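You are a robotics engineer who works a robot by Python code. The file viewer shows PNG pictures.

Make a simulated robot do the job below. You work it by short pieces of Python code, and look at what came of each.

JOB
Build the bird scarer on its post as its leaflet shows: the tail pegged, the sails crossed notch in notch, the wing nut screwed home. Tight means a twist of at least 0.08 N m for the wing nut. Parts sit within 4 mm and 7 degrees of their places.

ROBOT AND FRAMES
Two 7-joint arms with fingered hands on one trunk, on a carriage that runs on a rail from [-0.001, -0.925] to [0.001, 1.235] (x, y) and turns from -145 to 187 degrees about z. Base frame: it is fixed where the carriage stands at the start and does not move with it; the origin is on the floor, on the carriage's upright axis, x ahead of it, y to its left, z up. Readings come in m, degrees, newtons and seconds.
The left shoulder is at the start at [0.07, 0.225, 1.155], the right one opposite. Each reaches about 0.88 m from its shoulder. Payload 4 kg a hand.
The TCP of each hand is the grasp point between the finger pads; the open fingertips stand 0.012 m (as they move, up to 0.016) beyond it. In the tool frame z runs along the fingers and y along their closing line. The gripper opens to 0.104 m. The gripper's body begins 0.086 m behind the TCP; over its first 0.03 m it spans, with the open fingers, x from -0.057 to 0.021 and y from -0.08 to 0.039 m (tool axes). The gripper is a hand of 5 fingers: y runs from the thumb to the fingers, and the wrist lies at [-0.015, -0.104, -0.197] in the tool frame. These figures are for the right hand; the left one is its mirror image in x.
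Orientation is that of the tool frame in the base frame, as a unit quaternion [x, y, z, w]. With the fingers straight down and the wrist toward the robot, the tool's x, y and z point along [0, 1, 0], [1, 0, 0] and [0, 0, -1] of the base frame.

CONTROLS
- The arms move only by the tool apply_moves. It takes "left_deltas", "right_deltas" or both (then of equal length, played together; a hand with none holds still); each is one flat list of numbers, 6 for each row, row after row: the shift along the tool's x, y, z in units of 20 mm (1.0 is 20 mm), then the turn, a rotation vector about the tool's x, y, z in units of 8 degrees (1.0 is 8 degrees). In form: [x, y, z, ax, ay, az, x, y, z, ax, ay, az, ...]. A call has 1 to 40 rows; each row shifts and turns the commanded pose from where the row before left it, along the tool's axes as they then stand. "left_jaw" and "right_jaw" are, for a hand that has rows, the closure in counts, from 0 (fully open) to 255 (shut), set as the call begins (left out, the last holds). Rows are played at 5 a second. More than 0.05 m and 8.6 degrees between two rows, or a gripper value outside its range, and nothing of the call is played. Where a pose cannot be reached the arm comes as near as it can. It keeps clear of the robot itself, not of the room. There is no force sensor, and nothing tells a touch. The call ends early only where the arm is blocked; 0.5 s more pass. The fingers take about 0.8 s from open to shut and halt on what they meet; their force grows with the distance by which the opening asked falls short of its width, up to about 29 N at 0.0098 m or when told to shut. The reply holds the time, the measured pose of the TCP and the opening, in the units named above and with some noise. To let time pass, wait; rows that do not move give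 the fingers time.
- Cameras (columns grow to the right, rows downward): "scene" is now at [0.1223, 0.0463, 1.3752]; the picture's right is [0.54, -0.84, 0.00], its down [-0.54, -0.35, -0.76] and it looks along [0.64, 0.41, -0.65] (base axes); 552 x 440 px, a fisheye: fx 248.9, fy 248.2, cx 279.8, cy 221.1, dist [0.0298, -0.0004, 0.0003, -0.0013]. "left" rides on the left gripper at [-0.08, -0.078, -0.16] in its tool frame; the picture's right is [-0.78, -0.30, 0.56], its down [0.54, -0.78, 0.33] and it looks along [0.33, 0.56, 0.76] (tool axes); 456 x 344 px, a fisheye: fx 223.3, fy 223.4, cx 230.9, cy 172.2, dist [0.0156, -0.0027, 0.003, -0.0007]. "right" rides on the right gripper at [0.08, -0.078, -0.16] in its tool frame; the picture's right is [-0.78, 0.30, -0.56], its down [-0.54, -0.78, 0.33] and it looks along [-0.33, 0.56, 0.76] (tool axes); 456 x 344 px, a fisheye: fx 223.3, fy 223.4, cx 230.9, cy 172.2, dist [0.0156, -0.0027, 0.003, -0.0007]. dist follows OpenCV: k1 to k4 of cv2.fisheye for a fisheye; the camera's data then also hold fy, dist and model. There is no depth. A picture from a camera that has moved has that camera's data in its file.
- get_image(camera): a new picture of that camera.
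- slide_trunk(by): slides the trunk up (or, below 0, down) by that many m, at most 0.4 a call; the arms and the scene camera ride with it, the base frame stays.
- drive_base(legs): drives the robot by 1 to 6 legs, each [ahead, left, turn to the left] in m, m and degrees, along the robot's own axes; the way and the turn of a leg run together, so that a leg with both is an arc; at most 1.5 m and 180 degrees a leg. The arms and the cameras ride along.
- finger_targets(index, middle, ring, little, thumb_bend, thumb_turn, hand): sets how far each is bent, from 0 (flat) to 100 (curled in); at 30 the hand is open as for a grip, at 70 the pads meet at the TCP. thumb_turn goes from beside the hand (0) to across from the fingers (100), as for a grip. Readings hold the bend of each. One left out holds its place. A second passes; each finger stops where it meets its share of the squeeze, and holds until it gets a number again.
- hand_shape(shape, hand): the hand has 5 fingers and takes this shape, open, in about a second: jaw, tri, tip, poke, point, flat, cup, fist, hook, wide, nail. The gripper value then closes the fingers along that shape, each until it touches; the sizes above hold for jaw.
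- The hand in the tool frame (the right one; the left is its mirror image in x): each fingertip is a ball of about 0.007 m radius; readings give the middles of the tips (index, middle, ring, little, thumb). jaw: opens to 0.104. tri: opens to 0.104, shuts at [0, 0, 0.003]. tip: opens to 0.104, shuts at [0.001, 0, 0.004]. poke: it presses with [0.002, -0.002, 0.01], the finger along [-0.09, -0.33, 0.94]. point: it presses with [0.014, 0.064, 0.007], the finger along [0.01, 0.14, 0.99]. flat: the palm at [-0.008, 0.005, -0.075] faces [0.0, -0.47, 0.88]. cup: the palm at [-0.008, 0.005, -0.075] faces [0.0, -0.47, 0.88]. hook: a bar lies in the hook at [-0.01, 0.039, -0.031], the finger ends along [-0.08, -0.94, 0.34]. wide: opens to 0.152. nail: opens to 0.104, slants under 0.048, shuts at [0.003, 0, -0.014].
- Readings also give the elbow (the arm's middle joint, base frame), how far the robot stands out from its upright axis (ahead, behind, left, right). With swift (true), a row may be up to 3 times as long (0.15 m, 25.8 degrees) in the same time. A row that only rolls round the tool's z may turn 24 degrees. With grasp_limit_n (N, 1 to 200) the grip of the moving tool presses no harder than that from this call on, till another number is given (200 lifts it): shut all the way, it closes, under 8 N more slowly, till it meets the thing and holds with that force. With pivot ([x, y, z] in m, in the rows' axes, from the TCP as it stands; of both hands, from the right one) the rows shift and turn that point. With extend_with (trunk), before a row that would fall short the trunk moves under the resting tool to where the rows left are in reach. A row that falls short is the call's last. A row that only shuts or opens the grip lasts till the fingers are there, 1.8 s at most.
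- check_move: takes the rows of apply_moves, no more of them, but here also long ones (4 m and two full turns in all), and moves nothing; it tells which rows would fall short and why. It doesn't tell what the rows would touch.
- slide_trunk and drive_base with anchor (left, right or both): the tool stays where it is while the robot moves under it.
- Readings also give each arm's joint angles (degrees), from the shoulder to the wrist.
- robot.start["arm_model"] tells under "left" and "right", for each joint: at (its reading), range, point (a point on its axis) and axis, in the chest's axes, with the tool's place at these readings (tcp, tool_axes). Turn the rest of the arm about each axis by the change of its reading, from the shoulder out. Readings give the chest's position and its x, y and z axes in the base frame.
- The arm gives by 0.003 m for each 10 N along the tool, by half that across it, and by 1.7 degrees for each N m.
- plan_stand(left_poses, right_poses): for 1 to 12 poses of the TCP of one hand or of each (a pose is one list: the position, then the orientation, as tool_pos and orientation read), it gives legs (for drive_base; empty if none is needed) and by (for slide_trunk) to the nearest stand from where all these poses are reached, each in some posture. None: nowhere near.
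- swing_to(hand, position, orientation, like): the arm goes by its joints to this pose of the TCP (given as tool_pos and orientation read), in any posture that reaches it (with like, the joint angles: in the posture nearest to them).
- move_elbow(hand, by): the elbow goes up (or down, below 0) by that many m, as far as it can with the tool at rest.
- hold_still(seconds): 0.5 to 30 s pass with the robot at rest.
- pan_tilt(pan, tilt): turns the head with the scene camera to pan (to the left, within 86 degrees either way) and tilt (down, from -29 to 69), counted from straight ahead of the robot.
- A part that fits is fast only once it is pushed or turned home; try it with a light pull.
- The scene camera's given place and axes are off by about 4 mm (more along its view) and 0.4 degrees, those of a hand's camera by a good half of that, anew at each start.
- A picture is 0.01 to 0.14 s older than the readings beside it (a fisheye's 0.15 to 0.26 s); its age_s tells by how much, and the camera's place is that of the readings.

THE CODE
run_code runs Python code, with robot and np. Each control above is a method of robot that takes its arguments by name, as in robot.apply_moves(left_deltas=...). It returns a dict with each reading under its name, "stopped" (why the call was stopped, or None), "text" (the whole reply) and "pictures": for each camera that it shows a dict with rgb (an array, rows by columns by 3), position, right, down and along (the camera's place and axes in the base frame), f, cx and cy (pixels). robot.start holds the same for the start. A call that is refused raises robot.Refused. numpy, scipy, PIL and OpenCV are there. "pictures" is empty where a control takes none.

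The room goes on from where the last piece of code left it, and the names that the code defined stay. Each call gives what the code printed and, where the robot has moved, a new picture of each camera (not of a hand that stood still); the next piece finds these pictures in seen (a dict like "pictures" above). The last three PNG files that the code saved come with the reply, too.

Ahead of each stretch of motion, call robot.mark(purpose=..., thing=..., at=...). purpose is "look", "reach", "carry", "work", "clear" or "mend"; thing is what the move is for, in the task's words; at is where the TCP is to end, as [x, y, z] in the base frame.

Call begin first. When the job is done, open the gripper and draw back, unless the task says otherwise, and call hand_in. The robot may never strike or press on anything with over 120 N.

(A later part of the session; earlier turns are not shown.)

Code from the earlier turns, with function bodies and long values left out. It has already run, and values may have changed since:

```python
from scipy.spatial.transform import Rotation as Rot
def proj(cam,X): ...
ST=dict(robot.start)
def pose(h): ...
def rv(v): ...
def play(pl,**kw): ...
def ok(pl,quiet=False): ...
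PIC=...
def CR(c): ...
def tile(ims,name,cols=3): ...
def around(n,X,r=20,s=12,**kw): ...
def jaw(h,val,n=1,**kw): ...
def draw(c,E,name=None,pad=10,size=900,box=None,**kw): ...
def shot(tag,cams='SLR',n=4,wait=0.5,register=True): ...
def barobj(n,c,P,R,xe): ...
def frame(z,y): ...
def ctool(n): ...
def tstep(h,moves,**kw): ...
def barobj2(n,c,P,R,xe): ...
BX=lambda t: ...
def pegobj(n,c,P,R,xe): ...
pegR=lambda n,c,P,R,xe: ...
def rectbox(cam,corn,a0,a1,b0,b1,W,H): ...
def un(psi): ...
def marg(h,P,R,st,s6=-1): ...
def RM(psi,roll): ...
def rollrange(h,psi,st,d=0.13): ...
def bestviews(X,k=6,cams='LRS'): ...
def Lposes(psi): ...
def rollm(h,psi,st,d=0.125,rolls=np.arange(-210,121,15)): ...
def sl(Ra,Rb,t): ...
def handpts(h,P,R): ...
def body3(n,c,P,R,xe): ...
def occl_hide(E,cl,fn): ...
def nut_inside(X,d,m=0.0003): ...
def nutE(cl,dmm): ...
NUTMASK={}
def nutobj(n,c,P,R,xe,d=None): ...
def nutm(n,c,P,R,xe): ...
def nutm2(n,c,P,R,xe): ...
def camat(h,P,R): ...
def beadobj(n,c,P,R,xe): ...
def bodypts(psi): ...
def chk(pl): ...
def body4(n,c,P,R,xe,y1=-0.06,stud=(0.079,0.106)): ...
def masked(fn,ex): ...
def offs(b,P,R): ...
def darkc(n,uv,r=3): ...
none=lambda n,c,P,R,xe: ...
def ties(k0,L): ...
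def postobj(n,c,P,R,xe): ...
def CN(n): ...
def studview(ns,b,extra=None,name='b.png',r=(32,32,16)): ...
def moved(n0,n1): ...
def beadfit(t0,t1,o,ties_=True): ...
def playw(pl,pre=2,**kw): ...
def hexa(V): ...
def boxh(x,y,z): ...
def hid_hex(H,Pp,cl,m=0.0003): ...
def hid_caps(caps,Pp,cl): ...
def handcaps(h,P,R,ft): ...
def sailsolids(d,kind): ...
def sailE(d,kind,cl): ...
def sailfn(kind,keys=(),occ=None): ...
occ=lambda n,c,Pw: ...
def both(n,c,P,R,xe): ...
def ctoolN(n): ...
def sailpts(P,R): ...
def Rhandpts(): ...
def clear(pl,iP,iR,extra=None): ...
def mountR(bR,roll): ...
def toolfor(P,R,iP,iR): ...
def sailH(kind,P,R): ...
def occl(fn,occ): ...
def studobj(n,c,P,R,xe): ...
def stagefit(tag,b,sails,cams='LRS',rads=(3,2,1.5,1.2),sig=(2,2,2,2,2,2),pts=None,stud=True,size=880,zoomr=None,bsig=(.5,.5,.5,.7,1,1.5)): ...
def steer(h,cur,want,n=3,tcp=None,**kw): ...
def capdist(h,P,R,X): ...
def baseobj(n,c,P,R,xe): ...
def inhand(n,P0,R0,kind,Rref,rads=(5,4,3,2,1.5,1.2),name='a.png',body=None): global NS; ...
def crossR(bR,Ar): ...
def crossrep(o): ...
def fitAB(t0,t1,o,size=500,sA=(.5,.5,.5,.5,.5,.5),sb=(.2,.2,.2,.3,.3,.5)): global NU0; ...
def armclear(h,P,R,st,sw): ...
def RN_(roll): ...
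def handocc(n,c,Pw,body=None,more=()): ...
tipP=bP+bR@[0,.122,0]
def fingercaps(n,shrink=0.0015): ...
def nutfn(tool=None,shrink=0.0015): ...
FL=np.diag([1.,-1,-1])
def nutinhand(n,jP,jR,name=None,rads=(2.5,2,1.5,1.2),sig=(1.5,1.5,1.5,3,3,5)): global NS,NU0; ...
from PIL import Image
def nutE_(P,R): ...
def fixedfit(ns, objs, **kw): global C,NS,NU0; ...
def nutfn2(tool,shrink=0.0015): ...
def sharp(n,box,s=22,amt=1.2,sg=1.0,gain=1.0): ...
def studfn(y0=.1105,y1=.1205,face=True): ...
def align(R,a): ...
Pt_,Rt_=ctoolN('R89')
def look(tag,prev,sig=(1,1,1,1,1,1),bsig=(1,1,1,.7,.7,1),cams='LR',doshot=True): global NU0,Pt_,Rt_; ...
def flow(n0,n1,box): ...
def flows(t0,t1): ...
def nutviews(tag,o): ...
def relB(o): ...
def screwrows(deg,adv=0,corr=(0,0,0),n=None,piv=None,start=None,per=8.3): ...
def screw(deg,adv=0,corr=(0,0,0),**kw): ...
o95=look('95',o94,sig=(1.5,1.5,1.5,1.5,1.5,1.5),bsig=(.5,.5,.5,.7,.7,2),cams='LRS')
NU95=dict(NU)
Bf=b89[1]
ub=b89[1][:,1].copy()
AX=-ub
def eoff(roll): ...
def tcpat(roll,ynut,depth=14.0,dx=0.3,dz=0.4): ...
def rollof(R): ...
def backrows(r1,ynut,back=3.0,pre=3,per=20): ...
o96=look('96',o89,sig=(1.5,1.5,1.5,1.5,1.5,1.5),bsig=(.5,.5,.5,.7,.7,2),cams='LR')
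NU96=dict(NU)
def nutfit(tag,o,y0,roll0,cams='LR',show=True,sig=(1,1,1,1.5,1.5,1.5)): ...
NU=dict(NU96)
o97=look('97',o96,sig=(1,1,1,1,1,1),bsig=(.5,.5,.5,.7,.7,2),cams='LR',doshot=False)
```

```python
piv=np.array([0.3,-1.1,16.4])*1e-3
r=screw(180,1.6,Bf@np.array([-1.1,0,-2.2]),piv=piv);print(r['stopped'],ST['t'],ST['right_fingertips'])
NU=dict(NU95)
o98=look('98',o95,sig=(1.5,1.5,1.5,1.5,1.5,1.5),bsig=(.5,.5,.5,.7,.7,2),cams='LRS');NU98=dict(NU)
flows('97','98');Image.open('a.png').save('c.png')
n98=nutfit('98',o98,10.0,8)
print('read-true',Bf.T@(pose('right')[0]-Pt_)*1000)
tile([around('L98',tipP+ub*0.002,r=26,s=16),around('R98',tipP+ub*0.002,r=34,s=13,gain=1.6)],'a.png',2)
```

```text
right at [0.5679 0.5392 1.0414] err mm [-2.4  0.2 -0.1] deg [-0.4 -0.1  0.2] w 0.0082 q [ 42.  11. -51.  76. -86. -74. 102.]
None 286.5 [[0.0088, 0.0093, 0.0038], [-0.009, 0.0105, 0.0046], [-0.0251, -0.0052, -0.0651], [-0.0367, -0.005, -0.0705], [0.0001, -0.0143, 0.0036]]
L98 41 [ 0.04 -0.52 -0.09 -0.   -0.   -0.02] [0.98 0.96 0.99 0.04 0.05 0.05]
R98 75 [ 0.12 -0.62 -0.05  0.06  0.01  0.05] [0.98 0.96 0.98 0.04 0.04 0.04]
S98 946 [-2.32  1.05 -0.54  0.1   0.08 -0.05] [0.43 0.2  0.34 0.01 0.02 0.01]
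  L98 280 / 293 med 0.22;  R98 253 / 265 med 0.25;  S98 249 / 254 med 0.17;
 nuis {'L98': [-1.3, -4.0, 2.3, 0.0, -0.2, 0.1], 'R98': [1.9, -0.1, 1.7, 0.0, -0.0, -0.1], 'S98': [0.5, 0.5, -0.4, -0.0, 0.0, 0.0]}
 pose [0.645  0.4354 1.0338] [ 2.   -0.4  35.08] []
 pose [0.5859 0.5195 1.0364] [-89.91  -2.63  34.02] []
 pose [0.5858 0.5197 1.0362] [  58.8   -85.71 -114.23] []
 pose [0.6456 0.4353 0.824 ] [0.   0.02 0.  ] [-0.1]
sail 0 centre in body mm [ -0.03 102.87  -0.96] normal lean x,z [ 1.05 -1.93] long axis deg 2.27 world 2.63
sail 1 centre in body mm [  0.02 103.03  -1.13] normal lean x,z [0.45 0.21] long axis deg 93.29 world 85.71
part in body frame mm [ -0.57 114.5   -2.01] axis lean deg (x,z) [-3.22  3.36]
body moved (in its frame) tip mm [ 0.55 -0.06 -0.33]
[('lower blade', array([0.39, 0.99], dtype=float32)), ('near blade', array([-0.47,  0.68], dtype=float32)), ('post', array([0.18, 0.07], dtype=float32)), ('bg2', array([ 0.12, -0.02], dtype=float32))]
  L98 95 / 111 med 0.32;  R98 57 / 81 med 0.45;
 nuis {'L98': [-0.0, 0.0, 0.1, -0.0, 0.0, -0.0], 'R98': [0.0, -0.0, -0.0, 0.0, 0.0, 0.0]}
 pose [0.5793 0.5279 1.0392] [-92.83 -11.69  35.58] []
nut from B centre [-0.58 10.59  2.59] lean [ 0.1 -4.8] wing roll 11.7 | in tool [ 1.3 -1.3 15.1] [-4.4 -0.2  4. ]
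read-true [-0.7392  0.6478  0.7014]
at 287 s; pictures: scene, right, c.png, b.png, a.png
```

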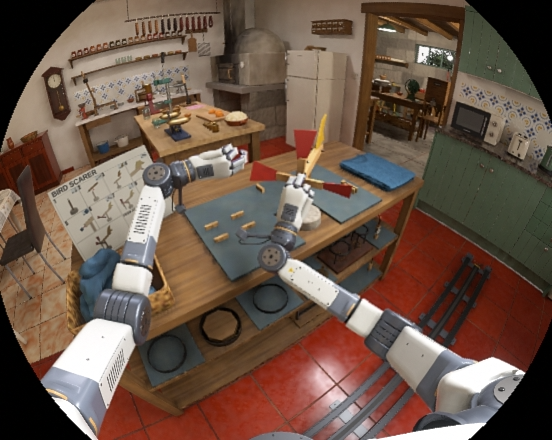

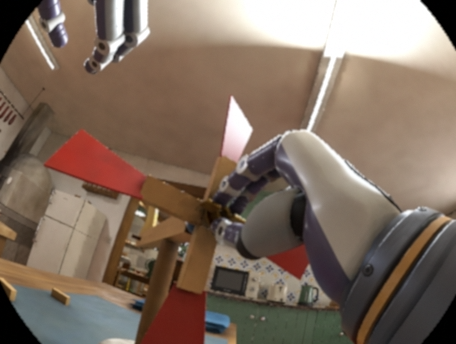

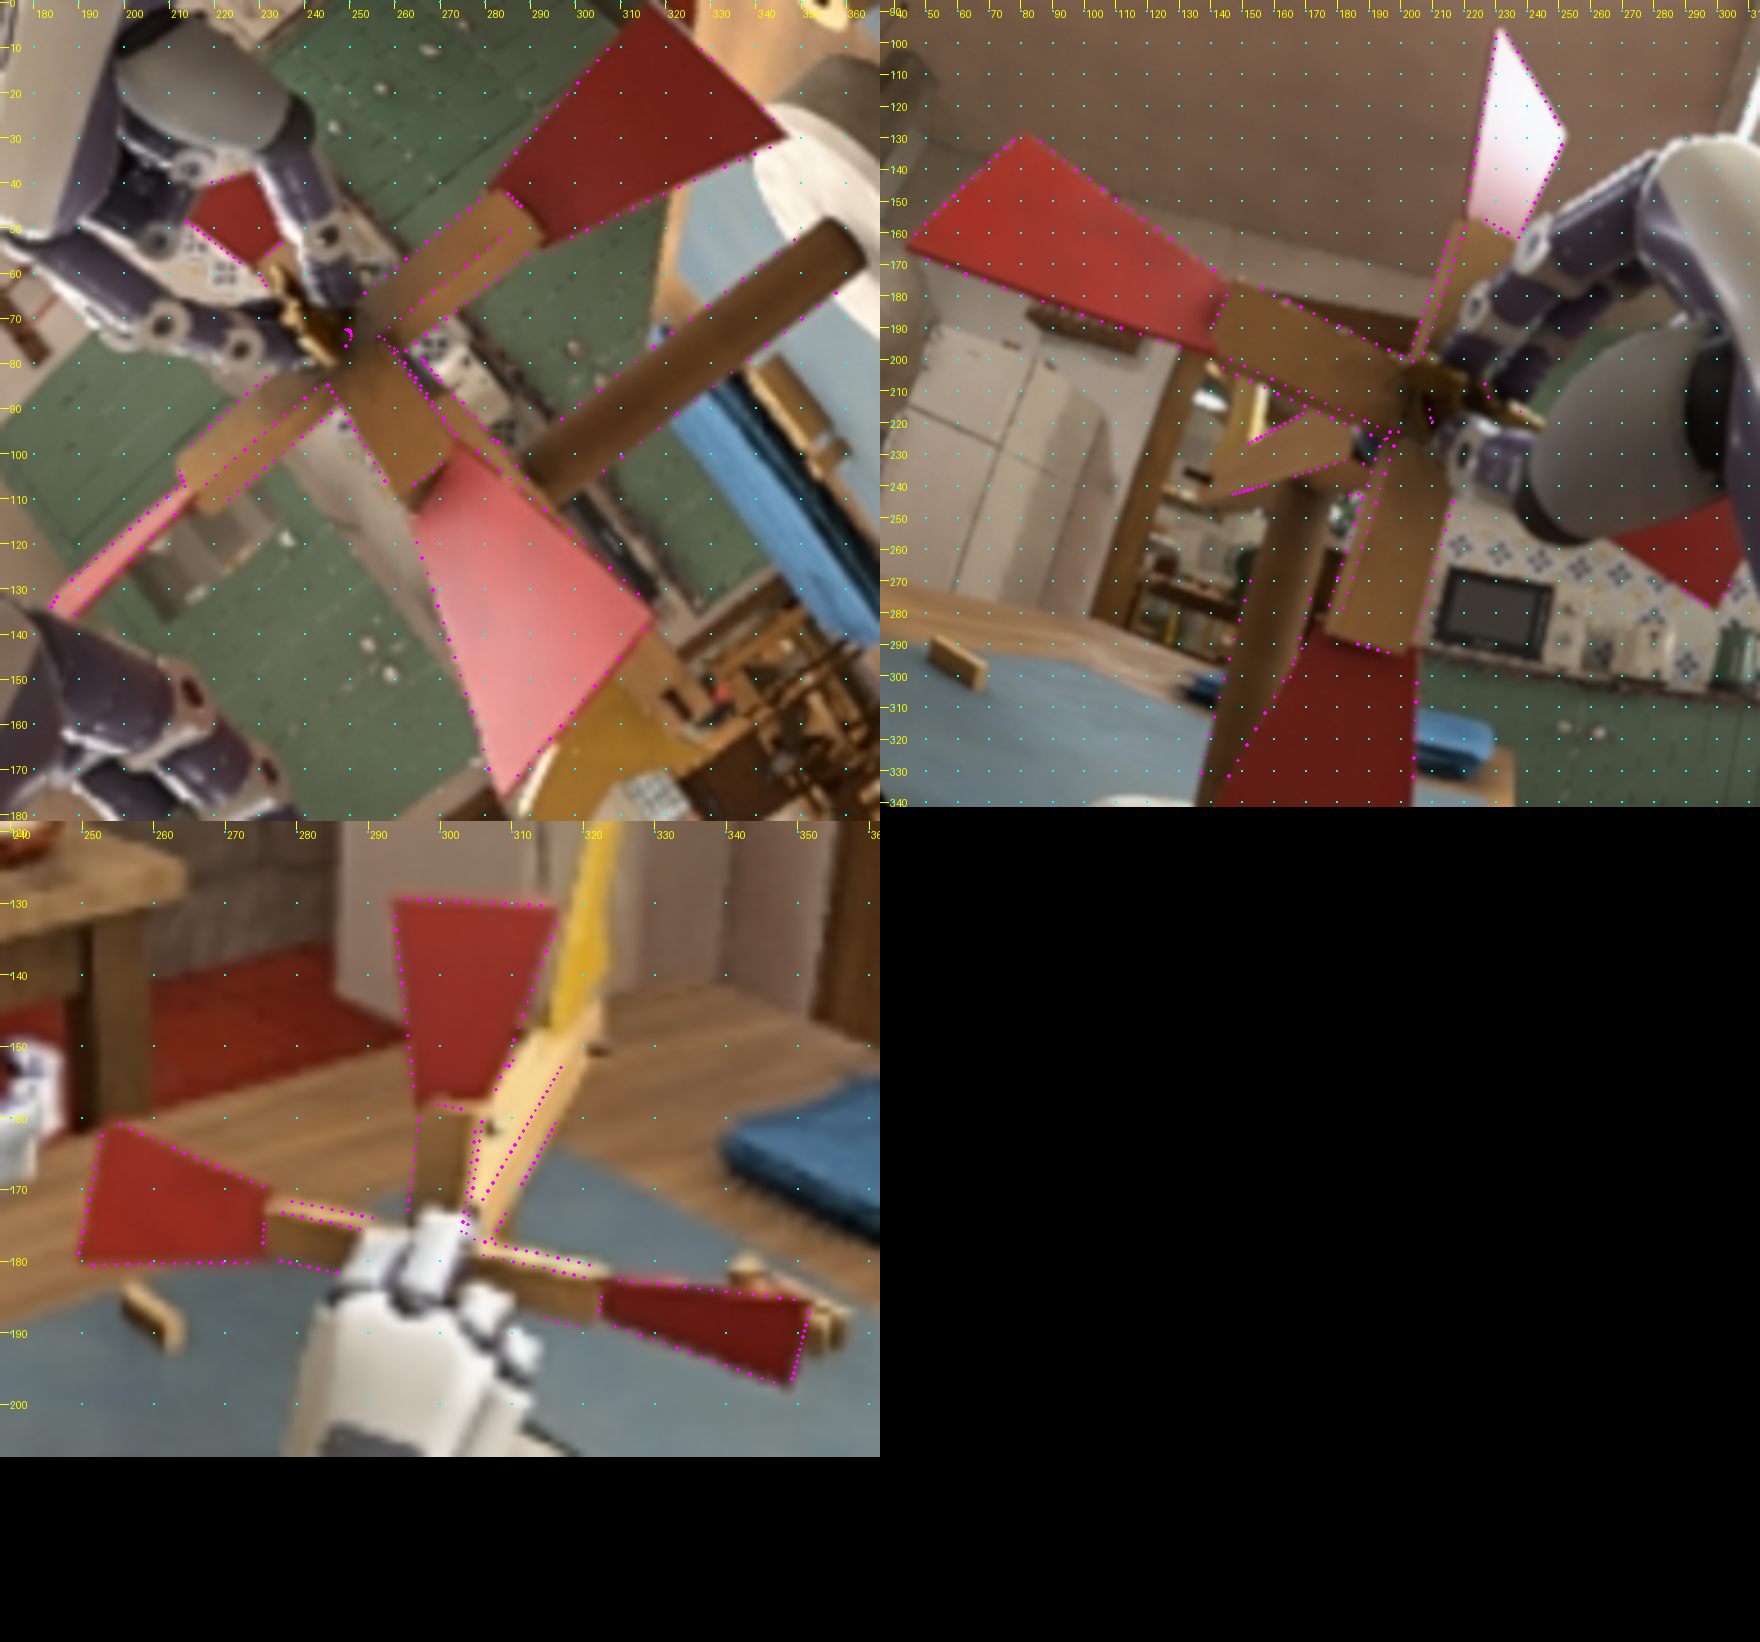

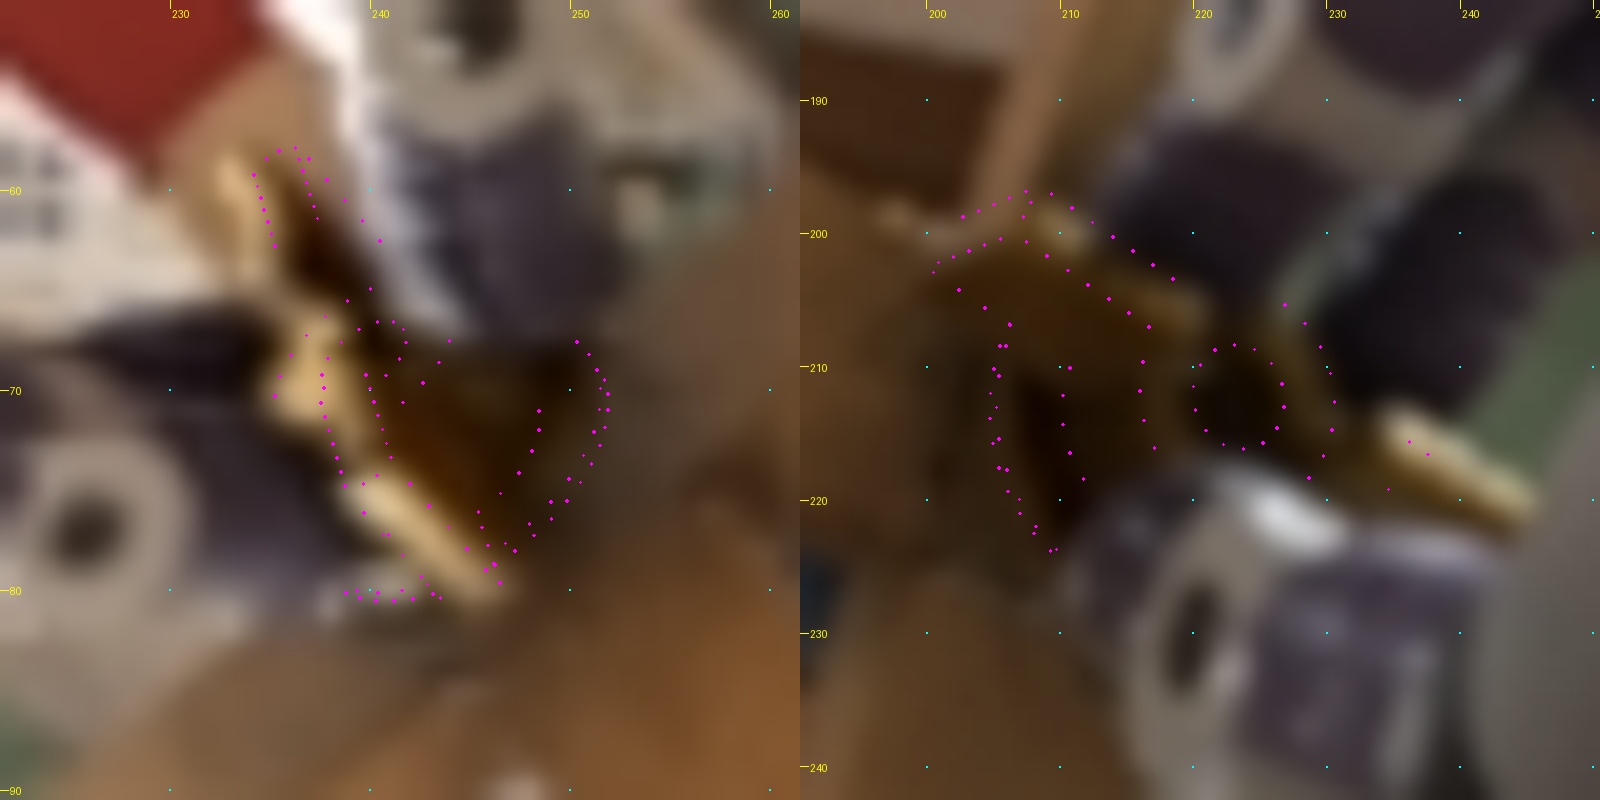

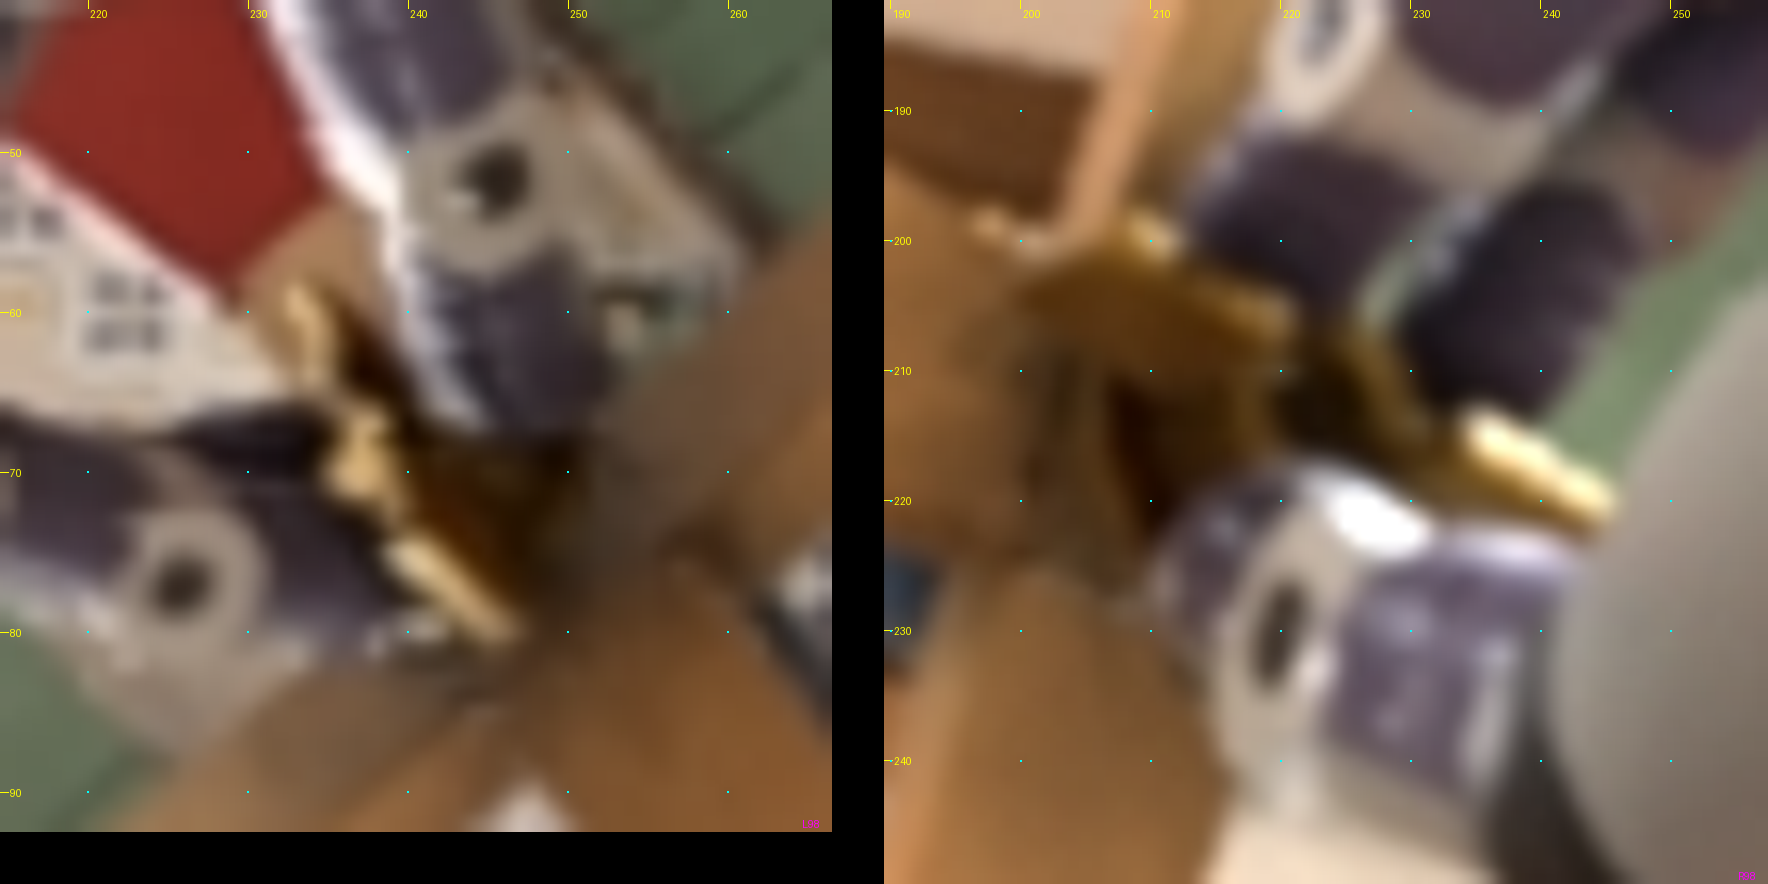

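```python
st=PIC['R97']['st'];G0=(np.array(st['right_tool_pos']),Rot.from_quat(st['right_orientation']).as_matrix())
def strokeplan(G,deg,adv,piv=piv):
    return {'right':tuple(np.array(v) for v in screwrows(deg,adv,Bf@np.array([-1.1,0,-2.2])*deg/180,piv=piv,start=G)['right'])}
CMD=tuple(v[-1] for v in strokeplan(G0,180,1.6)['right'])
def backplan(CMD,G,back=2.5,per=16):
    P,R=CMD;Pe,Re=G;tot=np.degrees(np.arctan2(*(Re.T@R)[[1,0],0]))%360
    z=np.array([0,0,1.]);Pa=P+ub*back*1e-3+(Pe-P-ub*((Pe-P)@ub))*0.5
    Ps=[P,P,P+(Pa-P)*0.5,Pa,Pa];Rs=[R,R,R,R,R@rv(-z*8)]
    n=int(np.ceil((tot-20)/per))
    for x in np.linspace(8,tot-12,n+1)[1:]: Ps.append(Pa);Rs.append(R@rv(-z*x))
    Rl=Rs[-1]
    for t,s in ((0.6,2/3),(1,1)): Ps.append(Pa+(Pe-Pa)*t);Rs.append(sl(Rl,Re,s))
    return {'right':(np.array(Ps),np.array(Rs))}
def regrip(G,limit=10):
    global CMD
    pl=backplan(CMD,G);assert ok(pl,True)
    robot.mark(purpose='reach',thing='wing nut',at=G[0].tolist())
    r=play(pl,right_jaw=108,grasp_limit_n=limit);CMD=G
    assert not r['stopped'],r['stopped']
    assert np.linalg.norm(pose('right')[0]-G[0])<0.003
    return jaw('right',255,grasp_limit_n=limit)
def stroke(deg,adv,**kw):
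    global CMD
    pl=strokeplan(CMD,deg,adv);assert ok(pl,True)
    robot.mark(purpose='work',thing='wing nut',at=pl['right'][0][-1].tolist())
    r=play(pl,**kw);CMD=tuple(v[-1] for v in pl['right']);print(r['stopped'],ST['t'],np.round(np.array(ST['right_fingertips'])[[0,1,4]]*1000,1).tolist());return r
G1=(G0[0]+AX*0.0024,G0[1])
r=regrip(G1)
shot('99','LR',wait=0)
ft=np.array(ST['right_fingertips'])*1000
good=0.005<ST['right_gripper_width']<0.012 and abs(ft[4,1]+13.3)<3
f=flow('L97','L99',(285,0,340,50));print(f,good)
if good and f is not None and np.abs(f).max()<1.5:
    r=stroke(180,1.3)
    NU=dict(NU98)
    o100=look('100',o98,sig=(1.5,1.5,1.5,1.5,1.5,1.5),bsig=(.5,.5,.5,.7,.7,2),cams='LRS');NU100=dict(NU)
    flows('98','100');n100=nutfit('100',o100,9.5,8)
    tile([around('L99',tipP,r=26,s=16),around('R99',tipP,r=34,s=12),around('L100',tipP,r=26,s=16),around('R100',tipP,r=34,s=12,gain=1.6)],'a.png',2)
else: tile([around('L99',tipP,r=26,s=16),around('R99',tipP,r=34,s=12)],'a.png',2)
```

```text
right at [0.5716 0.5389 1.0427] err mm [-0.8 -0.7  1.1] deg [0.1 0.1 0.1] w 0.0596 q [  97.   22. -100.   86.   45.  -80.  -79.]
right width 0.0106 [68.0, 64.0, 98.0, 99.0, 66.0, 100.0] [[8.7, 10.7, 4.3], [-8.1, 14.0, 4.2], [-25.1, -6.9, -59.1], [-36.0, -7.4, -65.0], [-0.1, -11.5, 3.3]]
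L99 53 [ 0.65 -0.69  0.32 -0.01 -0.01 -0.04] [0.83 0.55 0.98 0.04 0.05 0.04]
R99 228 [ 0.02 -2.97  1.17  0.08  0.01 -0.16] [0.43 0.46 0.6  0.02 0.03 0.03]
[0.23 0.7 ] True
right at [0.5716 0.5365 1.04  ] err mm [ 0.1 -0.8 -1.5] deg [-0.2 -0.3  0.2] w 0.0085 q [ 42.  10. -50.  75. -87. -73. 103.]
None 299.5 [[7.3, 9.3, 3.9], [-9.4, 14.5, 3.2], [-0.1, -11.5, 3.3]]
L100 46 [ 0.07 -0.87 -0.3   0.   -0.01  0.  ] [0.97 0.76 0.93 0.04 0.05 0.04]
R100 80 [ 0.25  0.25  0.03 -0.04  0.04 -0.03] [0.98 0.95 0.97 0.04 0.04 0.04]
S100 899 [-1.63  0.93 -0.4   0.1   0.04 -0.06] [0.43 0.2  0.36 0.01 0.02 0.01]
  L100 280 / 291 med 0.28;  R100 239 / 263 med 0.25;  S100 246 / 252 med 0.19;
 nuis {'L100': [-0.0, -7.2, 5.1, 0.4, -0.4, -0.1], 'R100': [0.3, -1.5, 1.9, 0.0, 0.1, -0.0], 'S100': [0.4, -0.4, 0.2, -0.0, -0.0, 0.0]}
 pose [0.6452 0.4354 1.0338] [ 2.6  -0.46 36.73] []
 pose [0.5844 0.5167 1.0377] [-88.76  -2.85  35.75] []
 pose [0.5842 0.5179 1.0373] [  52.81  -85.08 -106.69] []
 pose [0.6458 0.4356 0.824 ] [-0.01  0.03 -0.  ] [0.1]
sail 0 centre in body mm [ -0.11 101.57  -0.74] normal lean x,z [ 0.92 -1.37] long axis deg 2.43 world 2.85
sail 1 centre in body mm [  0.42 102.63  -1.21] normal lean x,z [0.53 0.37] long axis deg 93.49 world 85.08
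part in body frame mm [  3.03 112.15  -3.85] axis lean deg (x,z) [-1.48  2.6 ]
body moved (in its frame) tip mm [-3.3  -0.12  1.35]
[('lower blade', array([-0.57, -0.28], dtype=float32)), ('near blade', array([-1.7 , -0.04], dtype=float32)), ('post', array([0.26, 0.34], dtype=float32)), ('bg2', array([0.06, 0.04], dtype=float32))]
  L100 82 / 102 med 0.36;  R100 52 / 70 med 0.23;
 nuis {'L100': [-0.1, 0.0, 0.2, -0.0, 0.0, -0.0], 'R100': [0.1, -0.1, -0.2, 0.0, 0.0, 0.0]}
 pose [0.5777 0.5248 1.0394] [-88.75  -0.33  36.86] []
nut from B centre [-1.08  9.49  1.75] lean [-0.1 -1.3] wing roll 0.3 | in tool [-2.2  0.1 14.4] [-0.1  1.  -7.8]
at 300 s; pictures: scene, b.png, a.png
```

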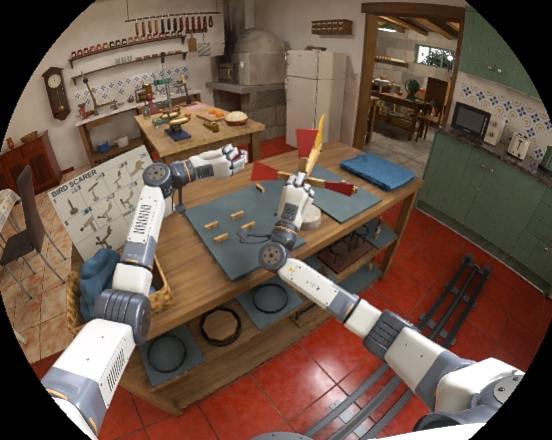

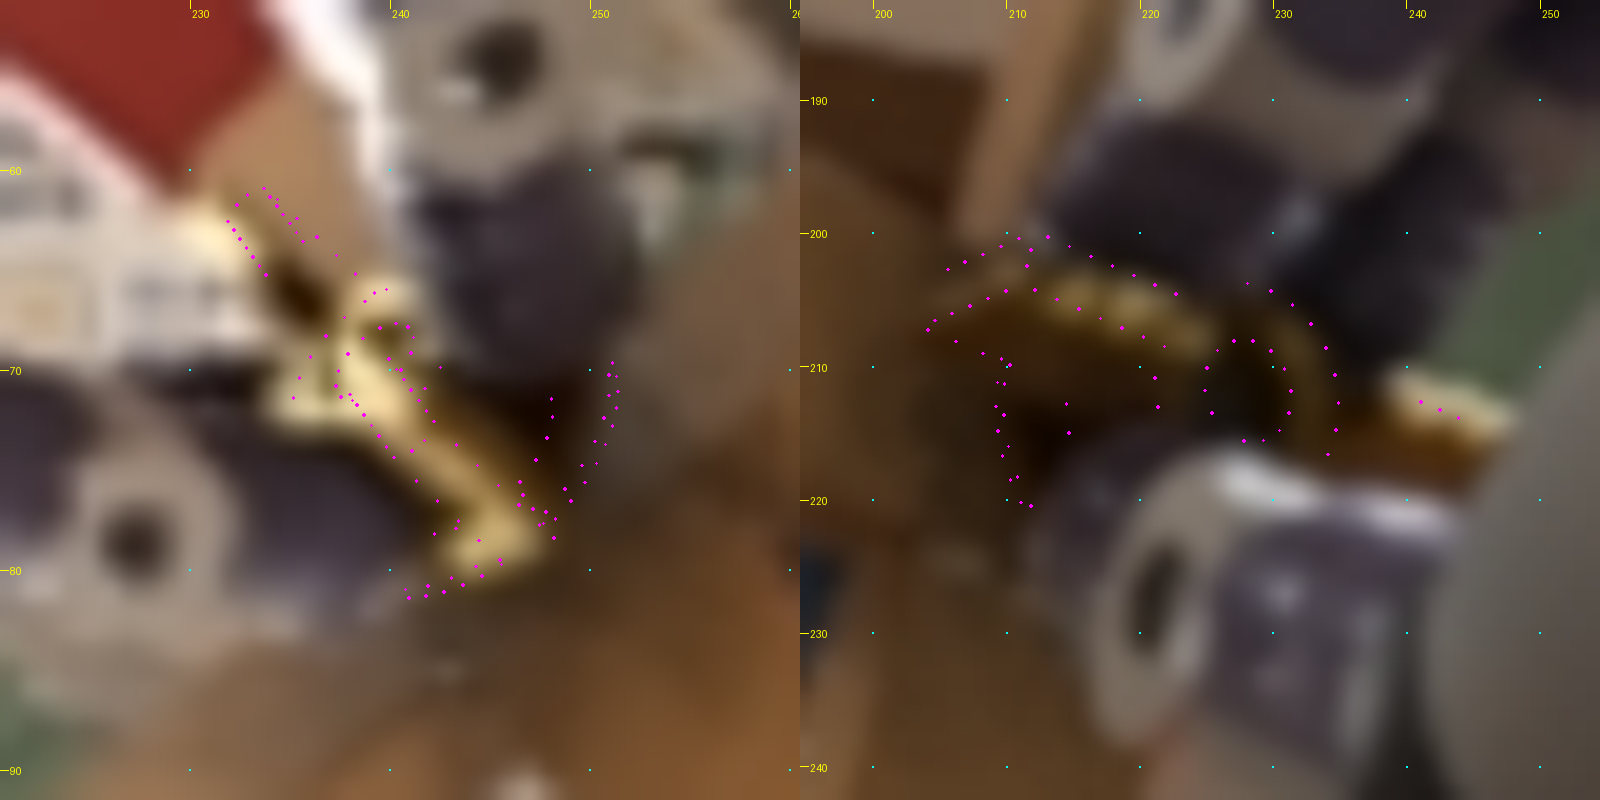

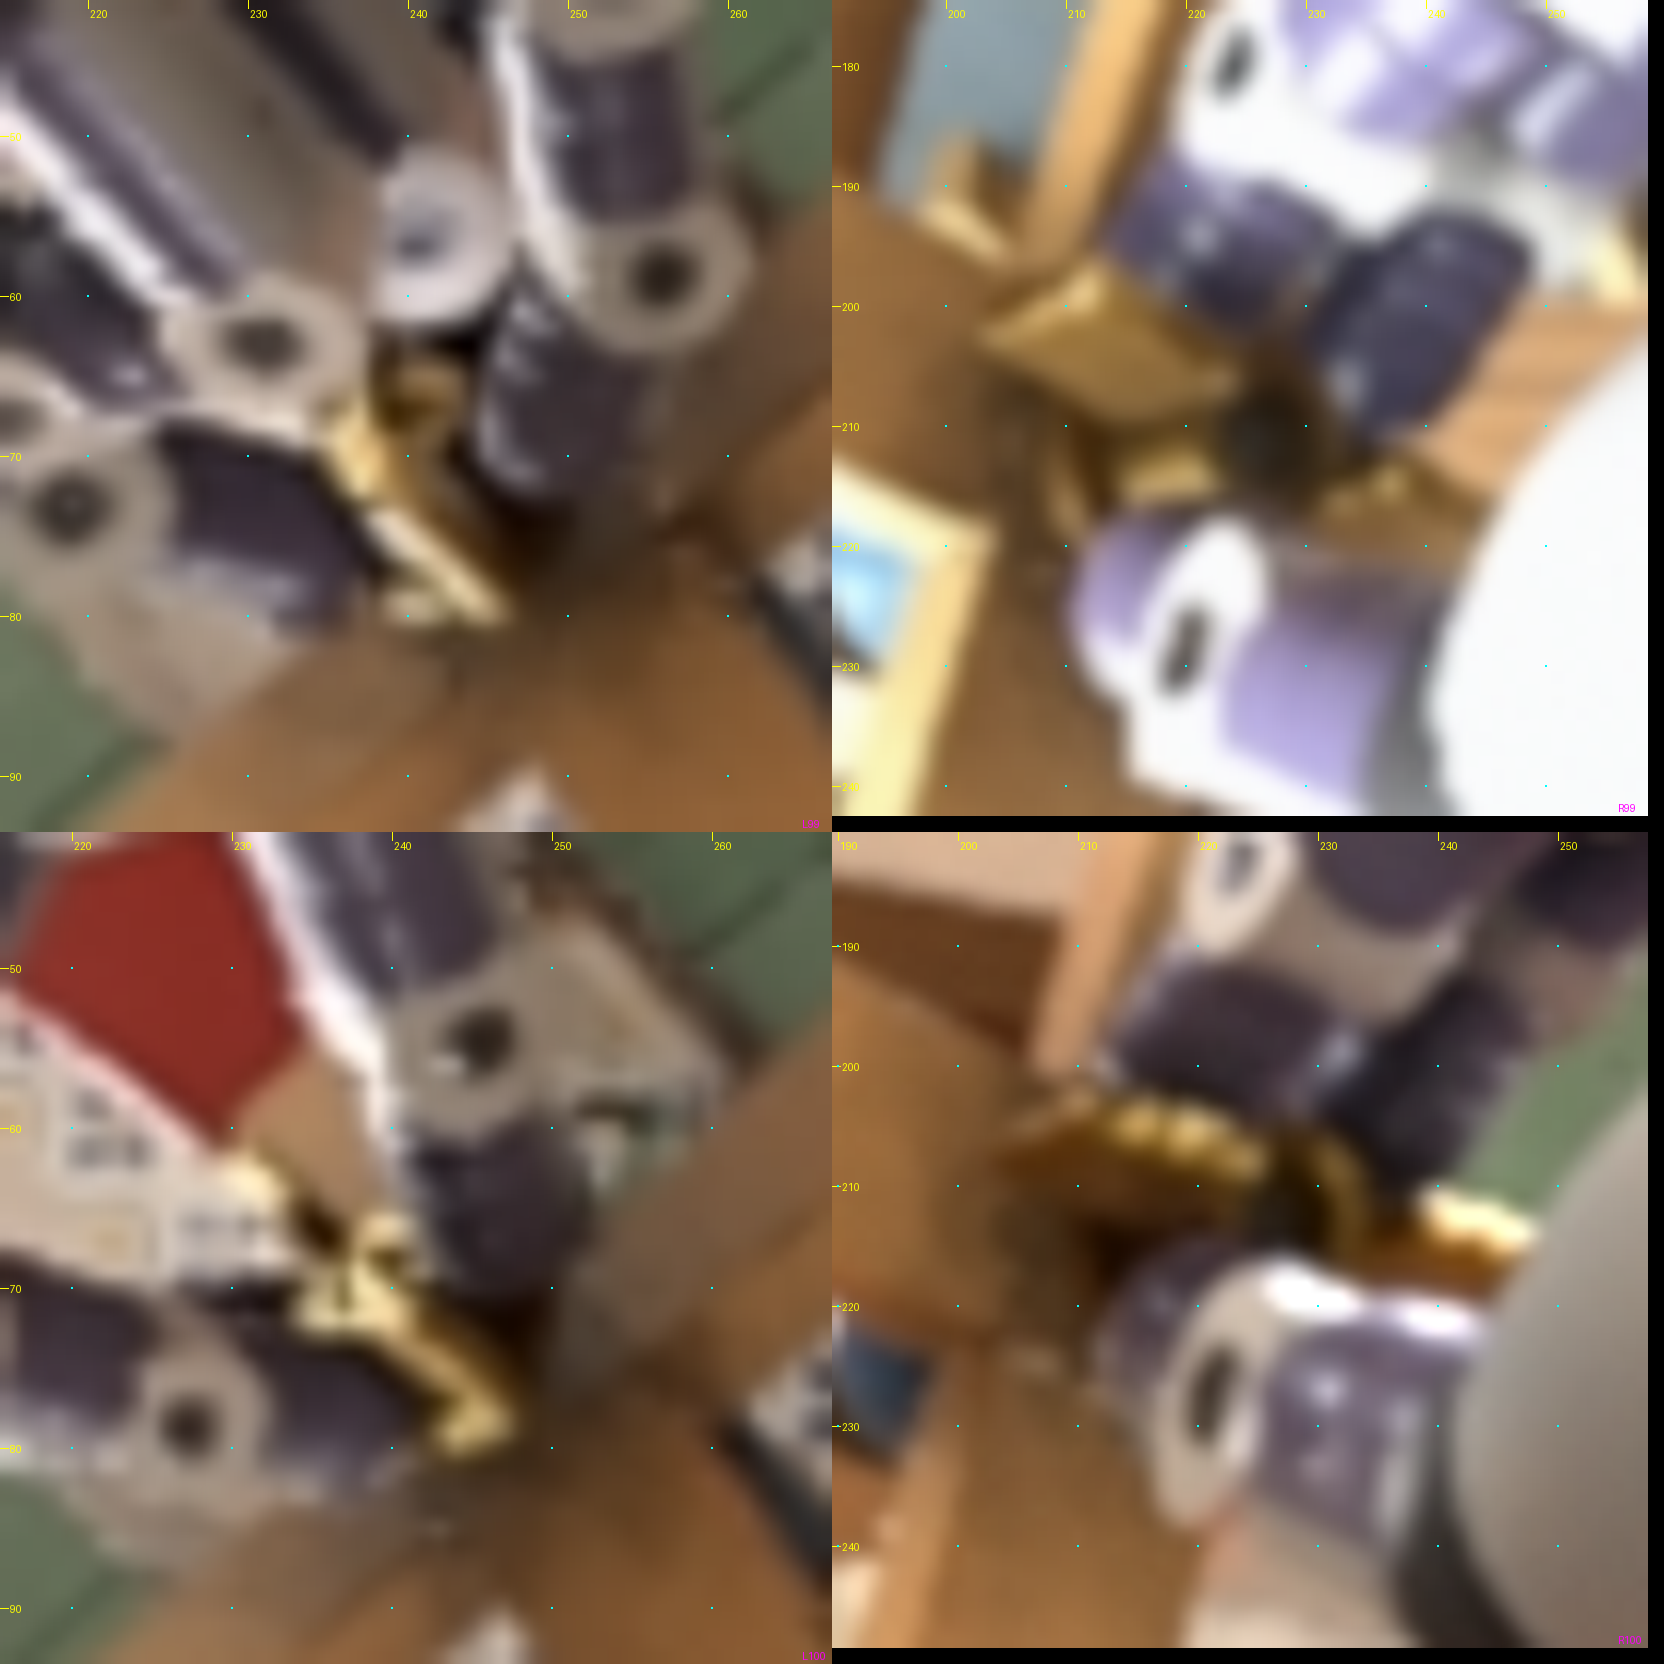

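```python
piv2=np.array([-2.0,0.0,14.4])*1e-3
for d in (16,24,32,40,56):
    pl={'right':tuple(np.array(v) for v in screwrows(d,0.1,(0,0,0),piv=piv2)['right'])}
    print(d,ok(pl,True))
print([(j['range']) for j in robot.start['arm_model']['right']['joints']] if 'joints' in robot.start['arm_model']['right'] else robot.start['arm_model']['right'])
print(ST['right_joint angles'])
c=CN('R100');Pq,Rq=ctoolN('R100')
tile([around('R100',o100[2][0],r=40,s=11,gain=2.2),around('L100',o100[2][0],r=28,s=15,gain=1.8),around('R98',o98[2][0],r=40,s=11,gain=2.2),around('L98',o98[2][0],r=28,s=15,gain=1.8)],'a.png',2)
```

```text
16 True
24 True
32 True
40 True
56 True
{'at': [118.01, 7.41, -78.48, 100.47, -97.0, 101.72, -88.51], 'range': [[-66.0, 170.0], [-23.0, 147.0], [-147.0, 147.0], [2.0, 144.0], [-164.0, 164.0], [-115.0, 115.0], [-172.0, 172.0]], 'point': [[0.07, -0.155, 0.0], [0.07, -0.225, 0.0], [0.1593, -0.2382, 0.0475], [0.368, -0.2494, 0.1631], [0.3708, -0.1482, 0.1882], [0.34, 0.0648, 0.2202], [0.373, 0.0648, 0.1762]], 'axis': [[0.0, -1.0, 0.0], [0.4697, 0.0, -0.8828], [0.8754, -0.1291, 0.4658], [-0.483, -0.198, 0.8529], [-0.1416, 0.9789, 0.147], [-0.7988, -0.0252, -0.6011], [0.6013, -0.0005, -0.799]], 'slides': [False, False, False, False, False, False, False], 'tcp': [0.4443, 0.0797, 0.0228], 'tool_axes': [[0.0009, 1.0, 0.0001], [1.0, -0.0009, -0.0006], [-0.0006, 0.0001, -1.0]]}
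[42.2, 10.5, -49.5, 74.7, -87.4, -73.1, 102.6]
at 300 s; pictures: scene, a.png
```

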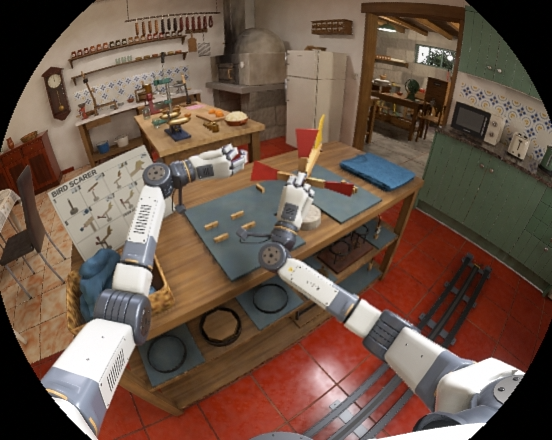

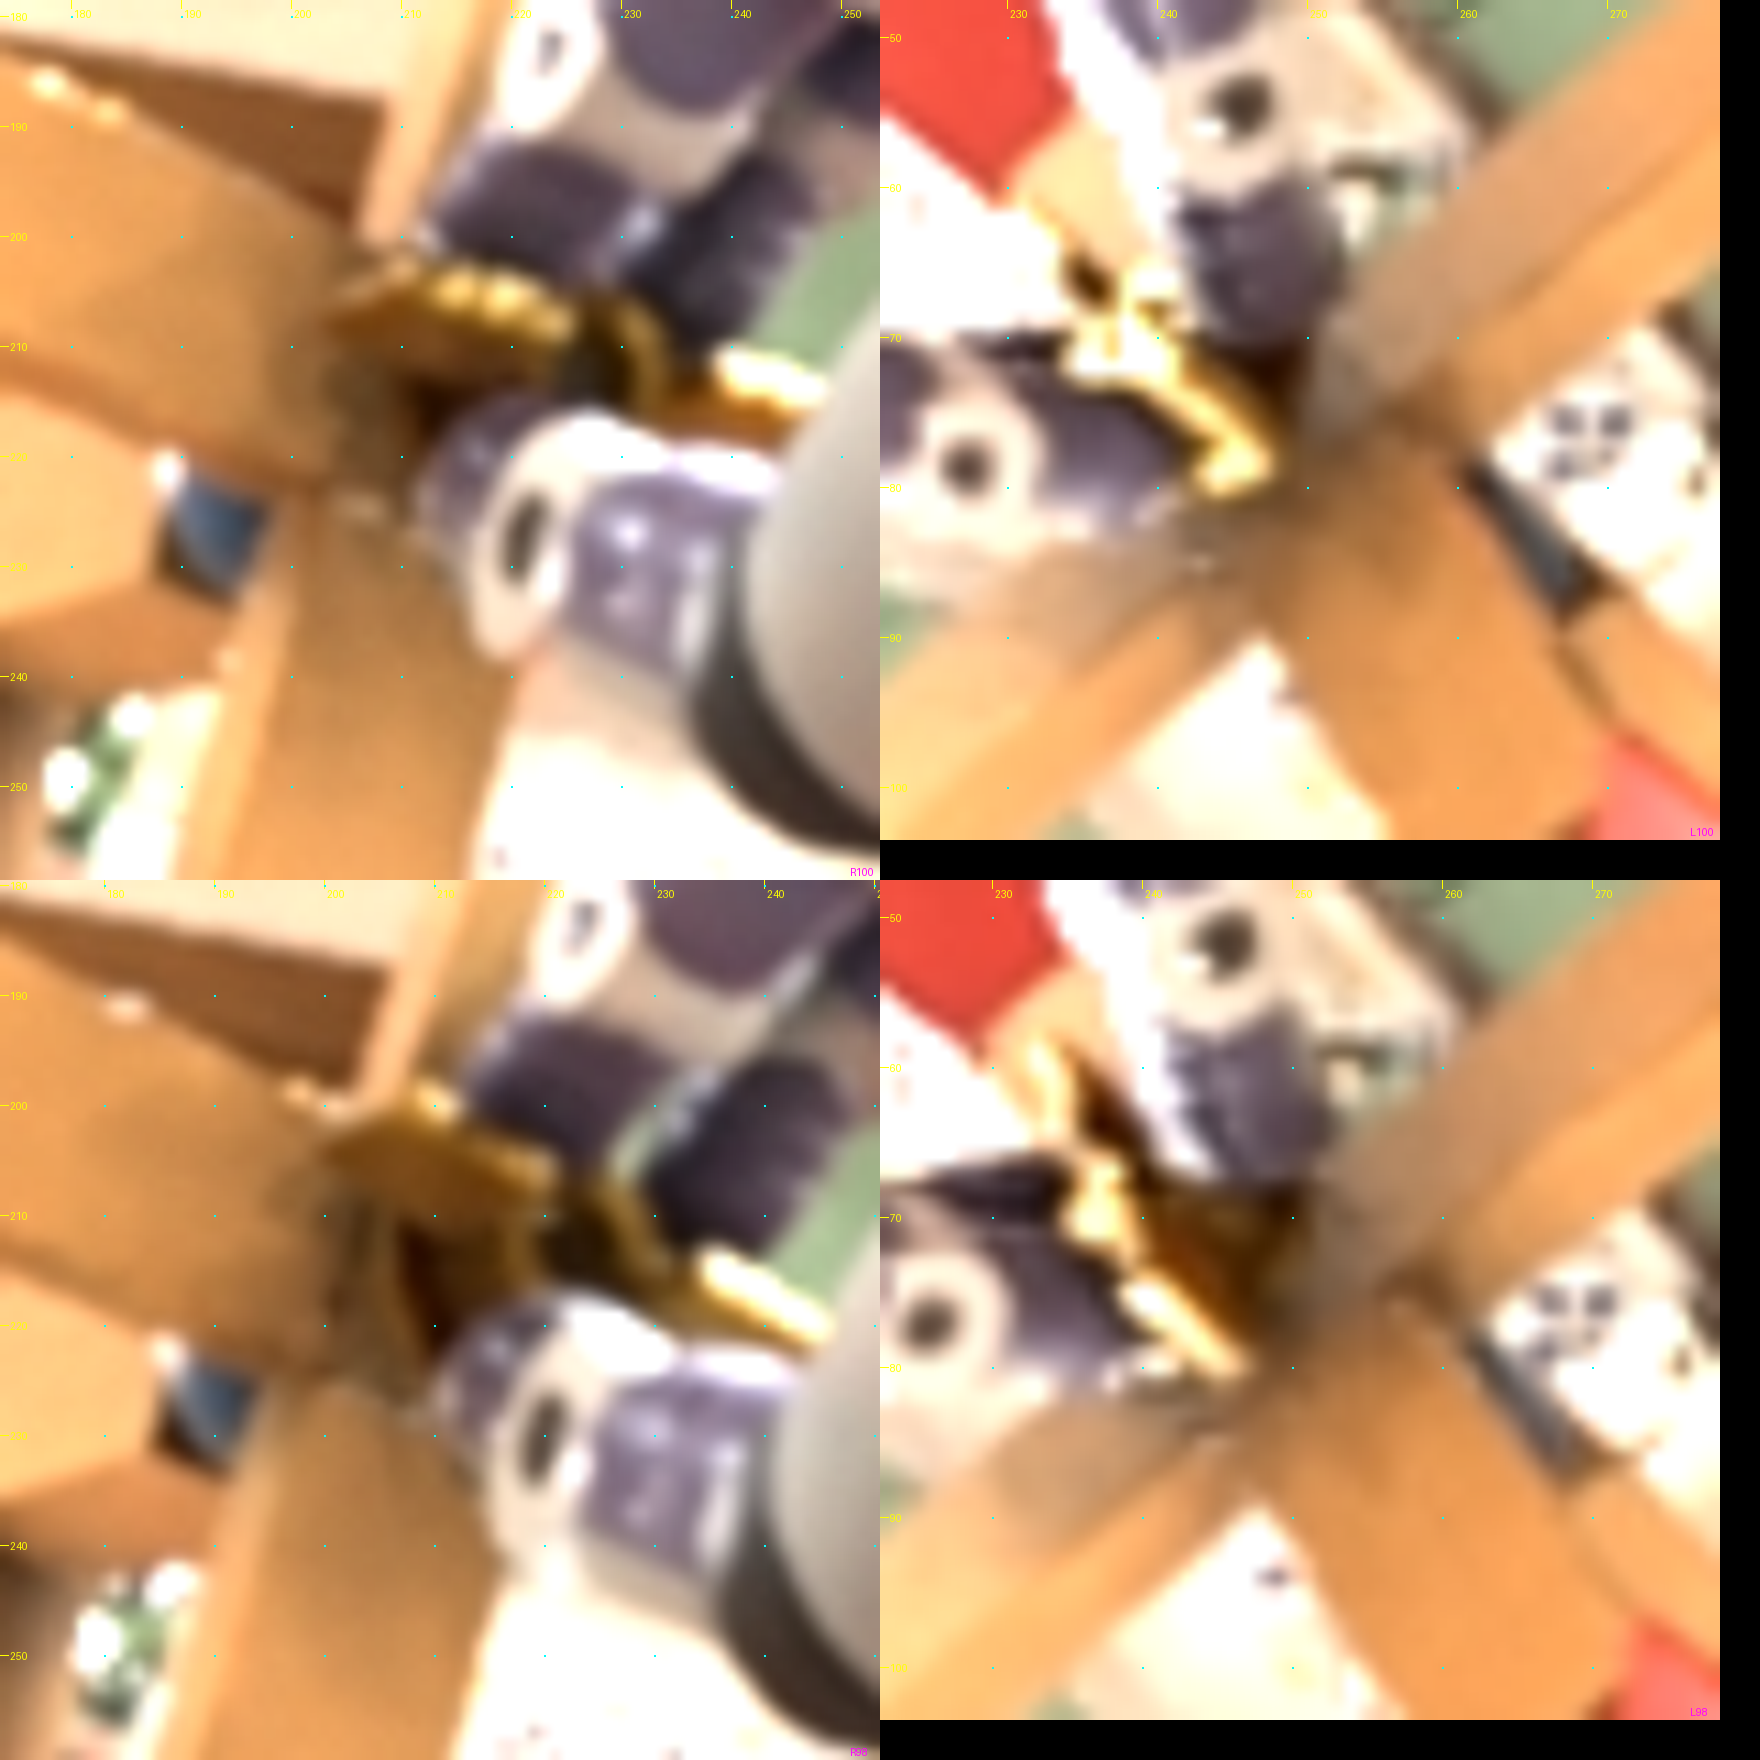

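```python
pl={'right':tuple(np.array(v) for v in screwrows(24,0.1,Bf@np.array([1.6,0,-0.9]),piv=piv2,start=CMD)['right'])}
robot.mark(purpose='work',thing='wing nut',at=pl['right'][0][-1].tolist())
r=play(pl);CMD=tuple(v[-1] for v in pl['right']);print(r['stopped'],ST['t'],np.round(np.array(ST['right_fingertips'])[[0,1,4]]*1000,1).tolist())
NU=dict(NU98)
o101=look('101',o98,sig=(1.5,1.5,1.5,1.5,1.5,1.5),bsig=(.5,.5,.5,.7,.7,2),cams='LRS');NU101=dict(NU)
flows('100','101');Image.open('a.png').save('c.png')
tile([around('L101',tipP,r=26,s=16),around('R101',tipP,r=34,s=12,gain=1.6),around('L100',tipP,r=26,s=16),around('R100',tipP,r=34,s=12,gain=1.6)],'a.png',2)
```

```text
right at [0.5722 0.5379 1.0411] err mm [-0.5 -0.1 -0.3] deg [-0.5 -0.1 -0.2] w 0.0086 q [ 44.   2. -45.  66. -88. -84. 122.]
None 301.2 [[7.3, 9.3, 3.9], [-9.4, 14.5, 3.2], [-1.2, -10.9, 2.6]]
L101 37 [ 0.03 -0.46 -0.18 -0.02 -0.02 -0.01] [0.98 0.82 0.95 0.04 0.05 0.05]
R101 0 [0. 0. 0. 0. 0. 0.] [1.   1.   1.   0.06 0.06 0.06]
S101 884 [-1.8   1.23 -0.36  0.1   0.06 -0.04] [0.43 0.2  0.36 0.01 0.02 0.01]
  L101 263 / 282 med 0.19;  R101 236 / 254 med 0.32;  S101 268 / 276 med 0.19;
 nuis {'L101': [-0.8, -4.1, 0.7, -0.2, 0.2, 0.2], 'R101': [2.0, -1.8, 1.5, 0.0, 0.1, 0.1], 'S101': [0.7, -0.5, -0.2, 0.0, -0.0, 0.0]}
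 pose [0.6453 0.4356 1.0336] [ 3.44 -0.56 36.83] []
 pose [0.5853 0.5164 1.0373] [-89.69  -3.54  36.23] []
 pose [0.5845 0.5179 1.0376] [  58.49  -85.3  -112.68] []
 pose [0.6457 0.4355 0.824 ] [-0. -0.  0.] [-0.2]
sail 0 centre in body mm [  0.48 100.74  -2.28] normal lean x,z [ 0.58 -3.14] long axis deg 3.02 world 3.54
sail 1 centre in body mm [  0.67 102.37  -2.14] normal lean x,z [ 0.95 -1.  ] long axis deg 93.49 world 85.3
part in body frame mm [  5.28 113.29  -3.12] axis lean deg (x,z) [-2.48  0.26]
body moved (in its frame) tip mm [-3.38 -0.09  2.9 ]
[('lower blade', array([0.27, 0.54], dtype=float32)), ('near blade', array([-0.01,  0.21], dtype=float32)), ('post', array([ 0.02, -0.  ], dtype=float32)), ('bg2', array([0.02, 0.02], dtype=float32))]
at 302 s; pictures: scene, right, c.png, a.png
```

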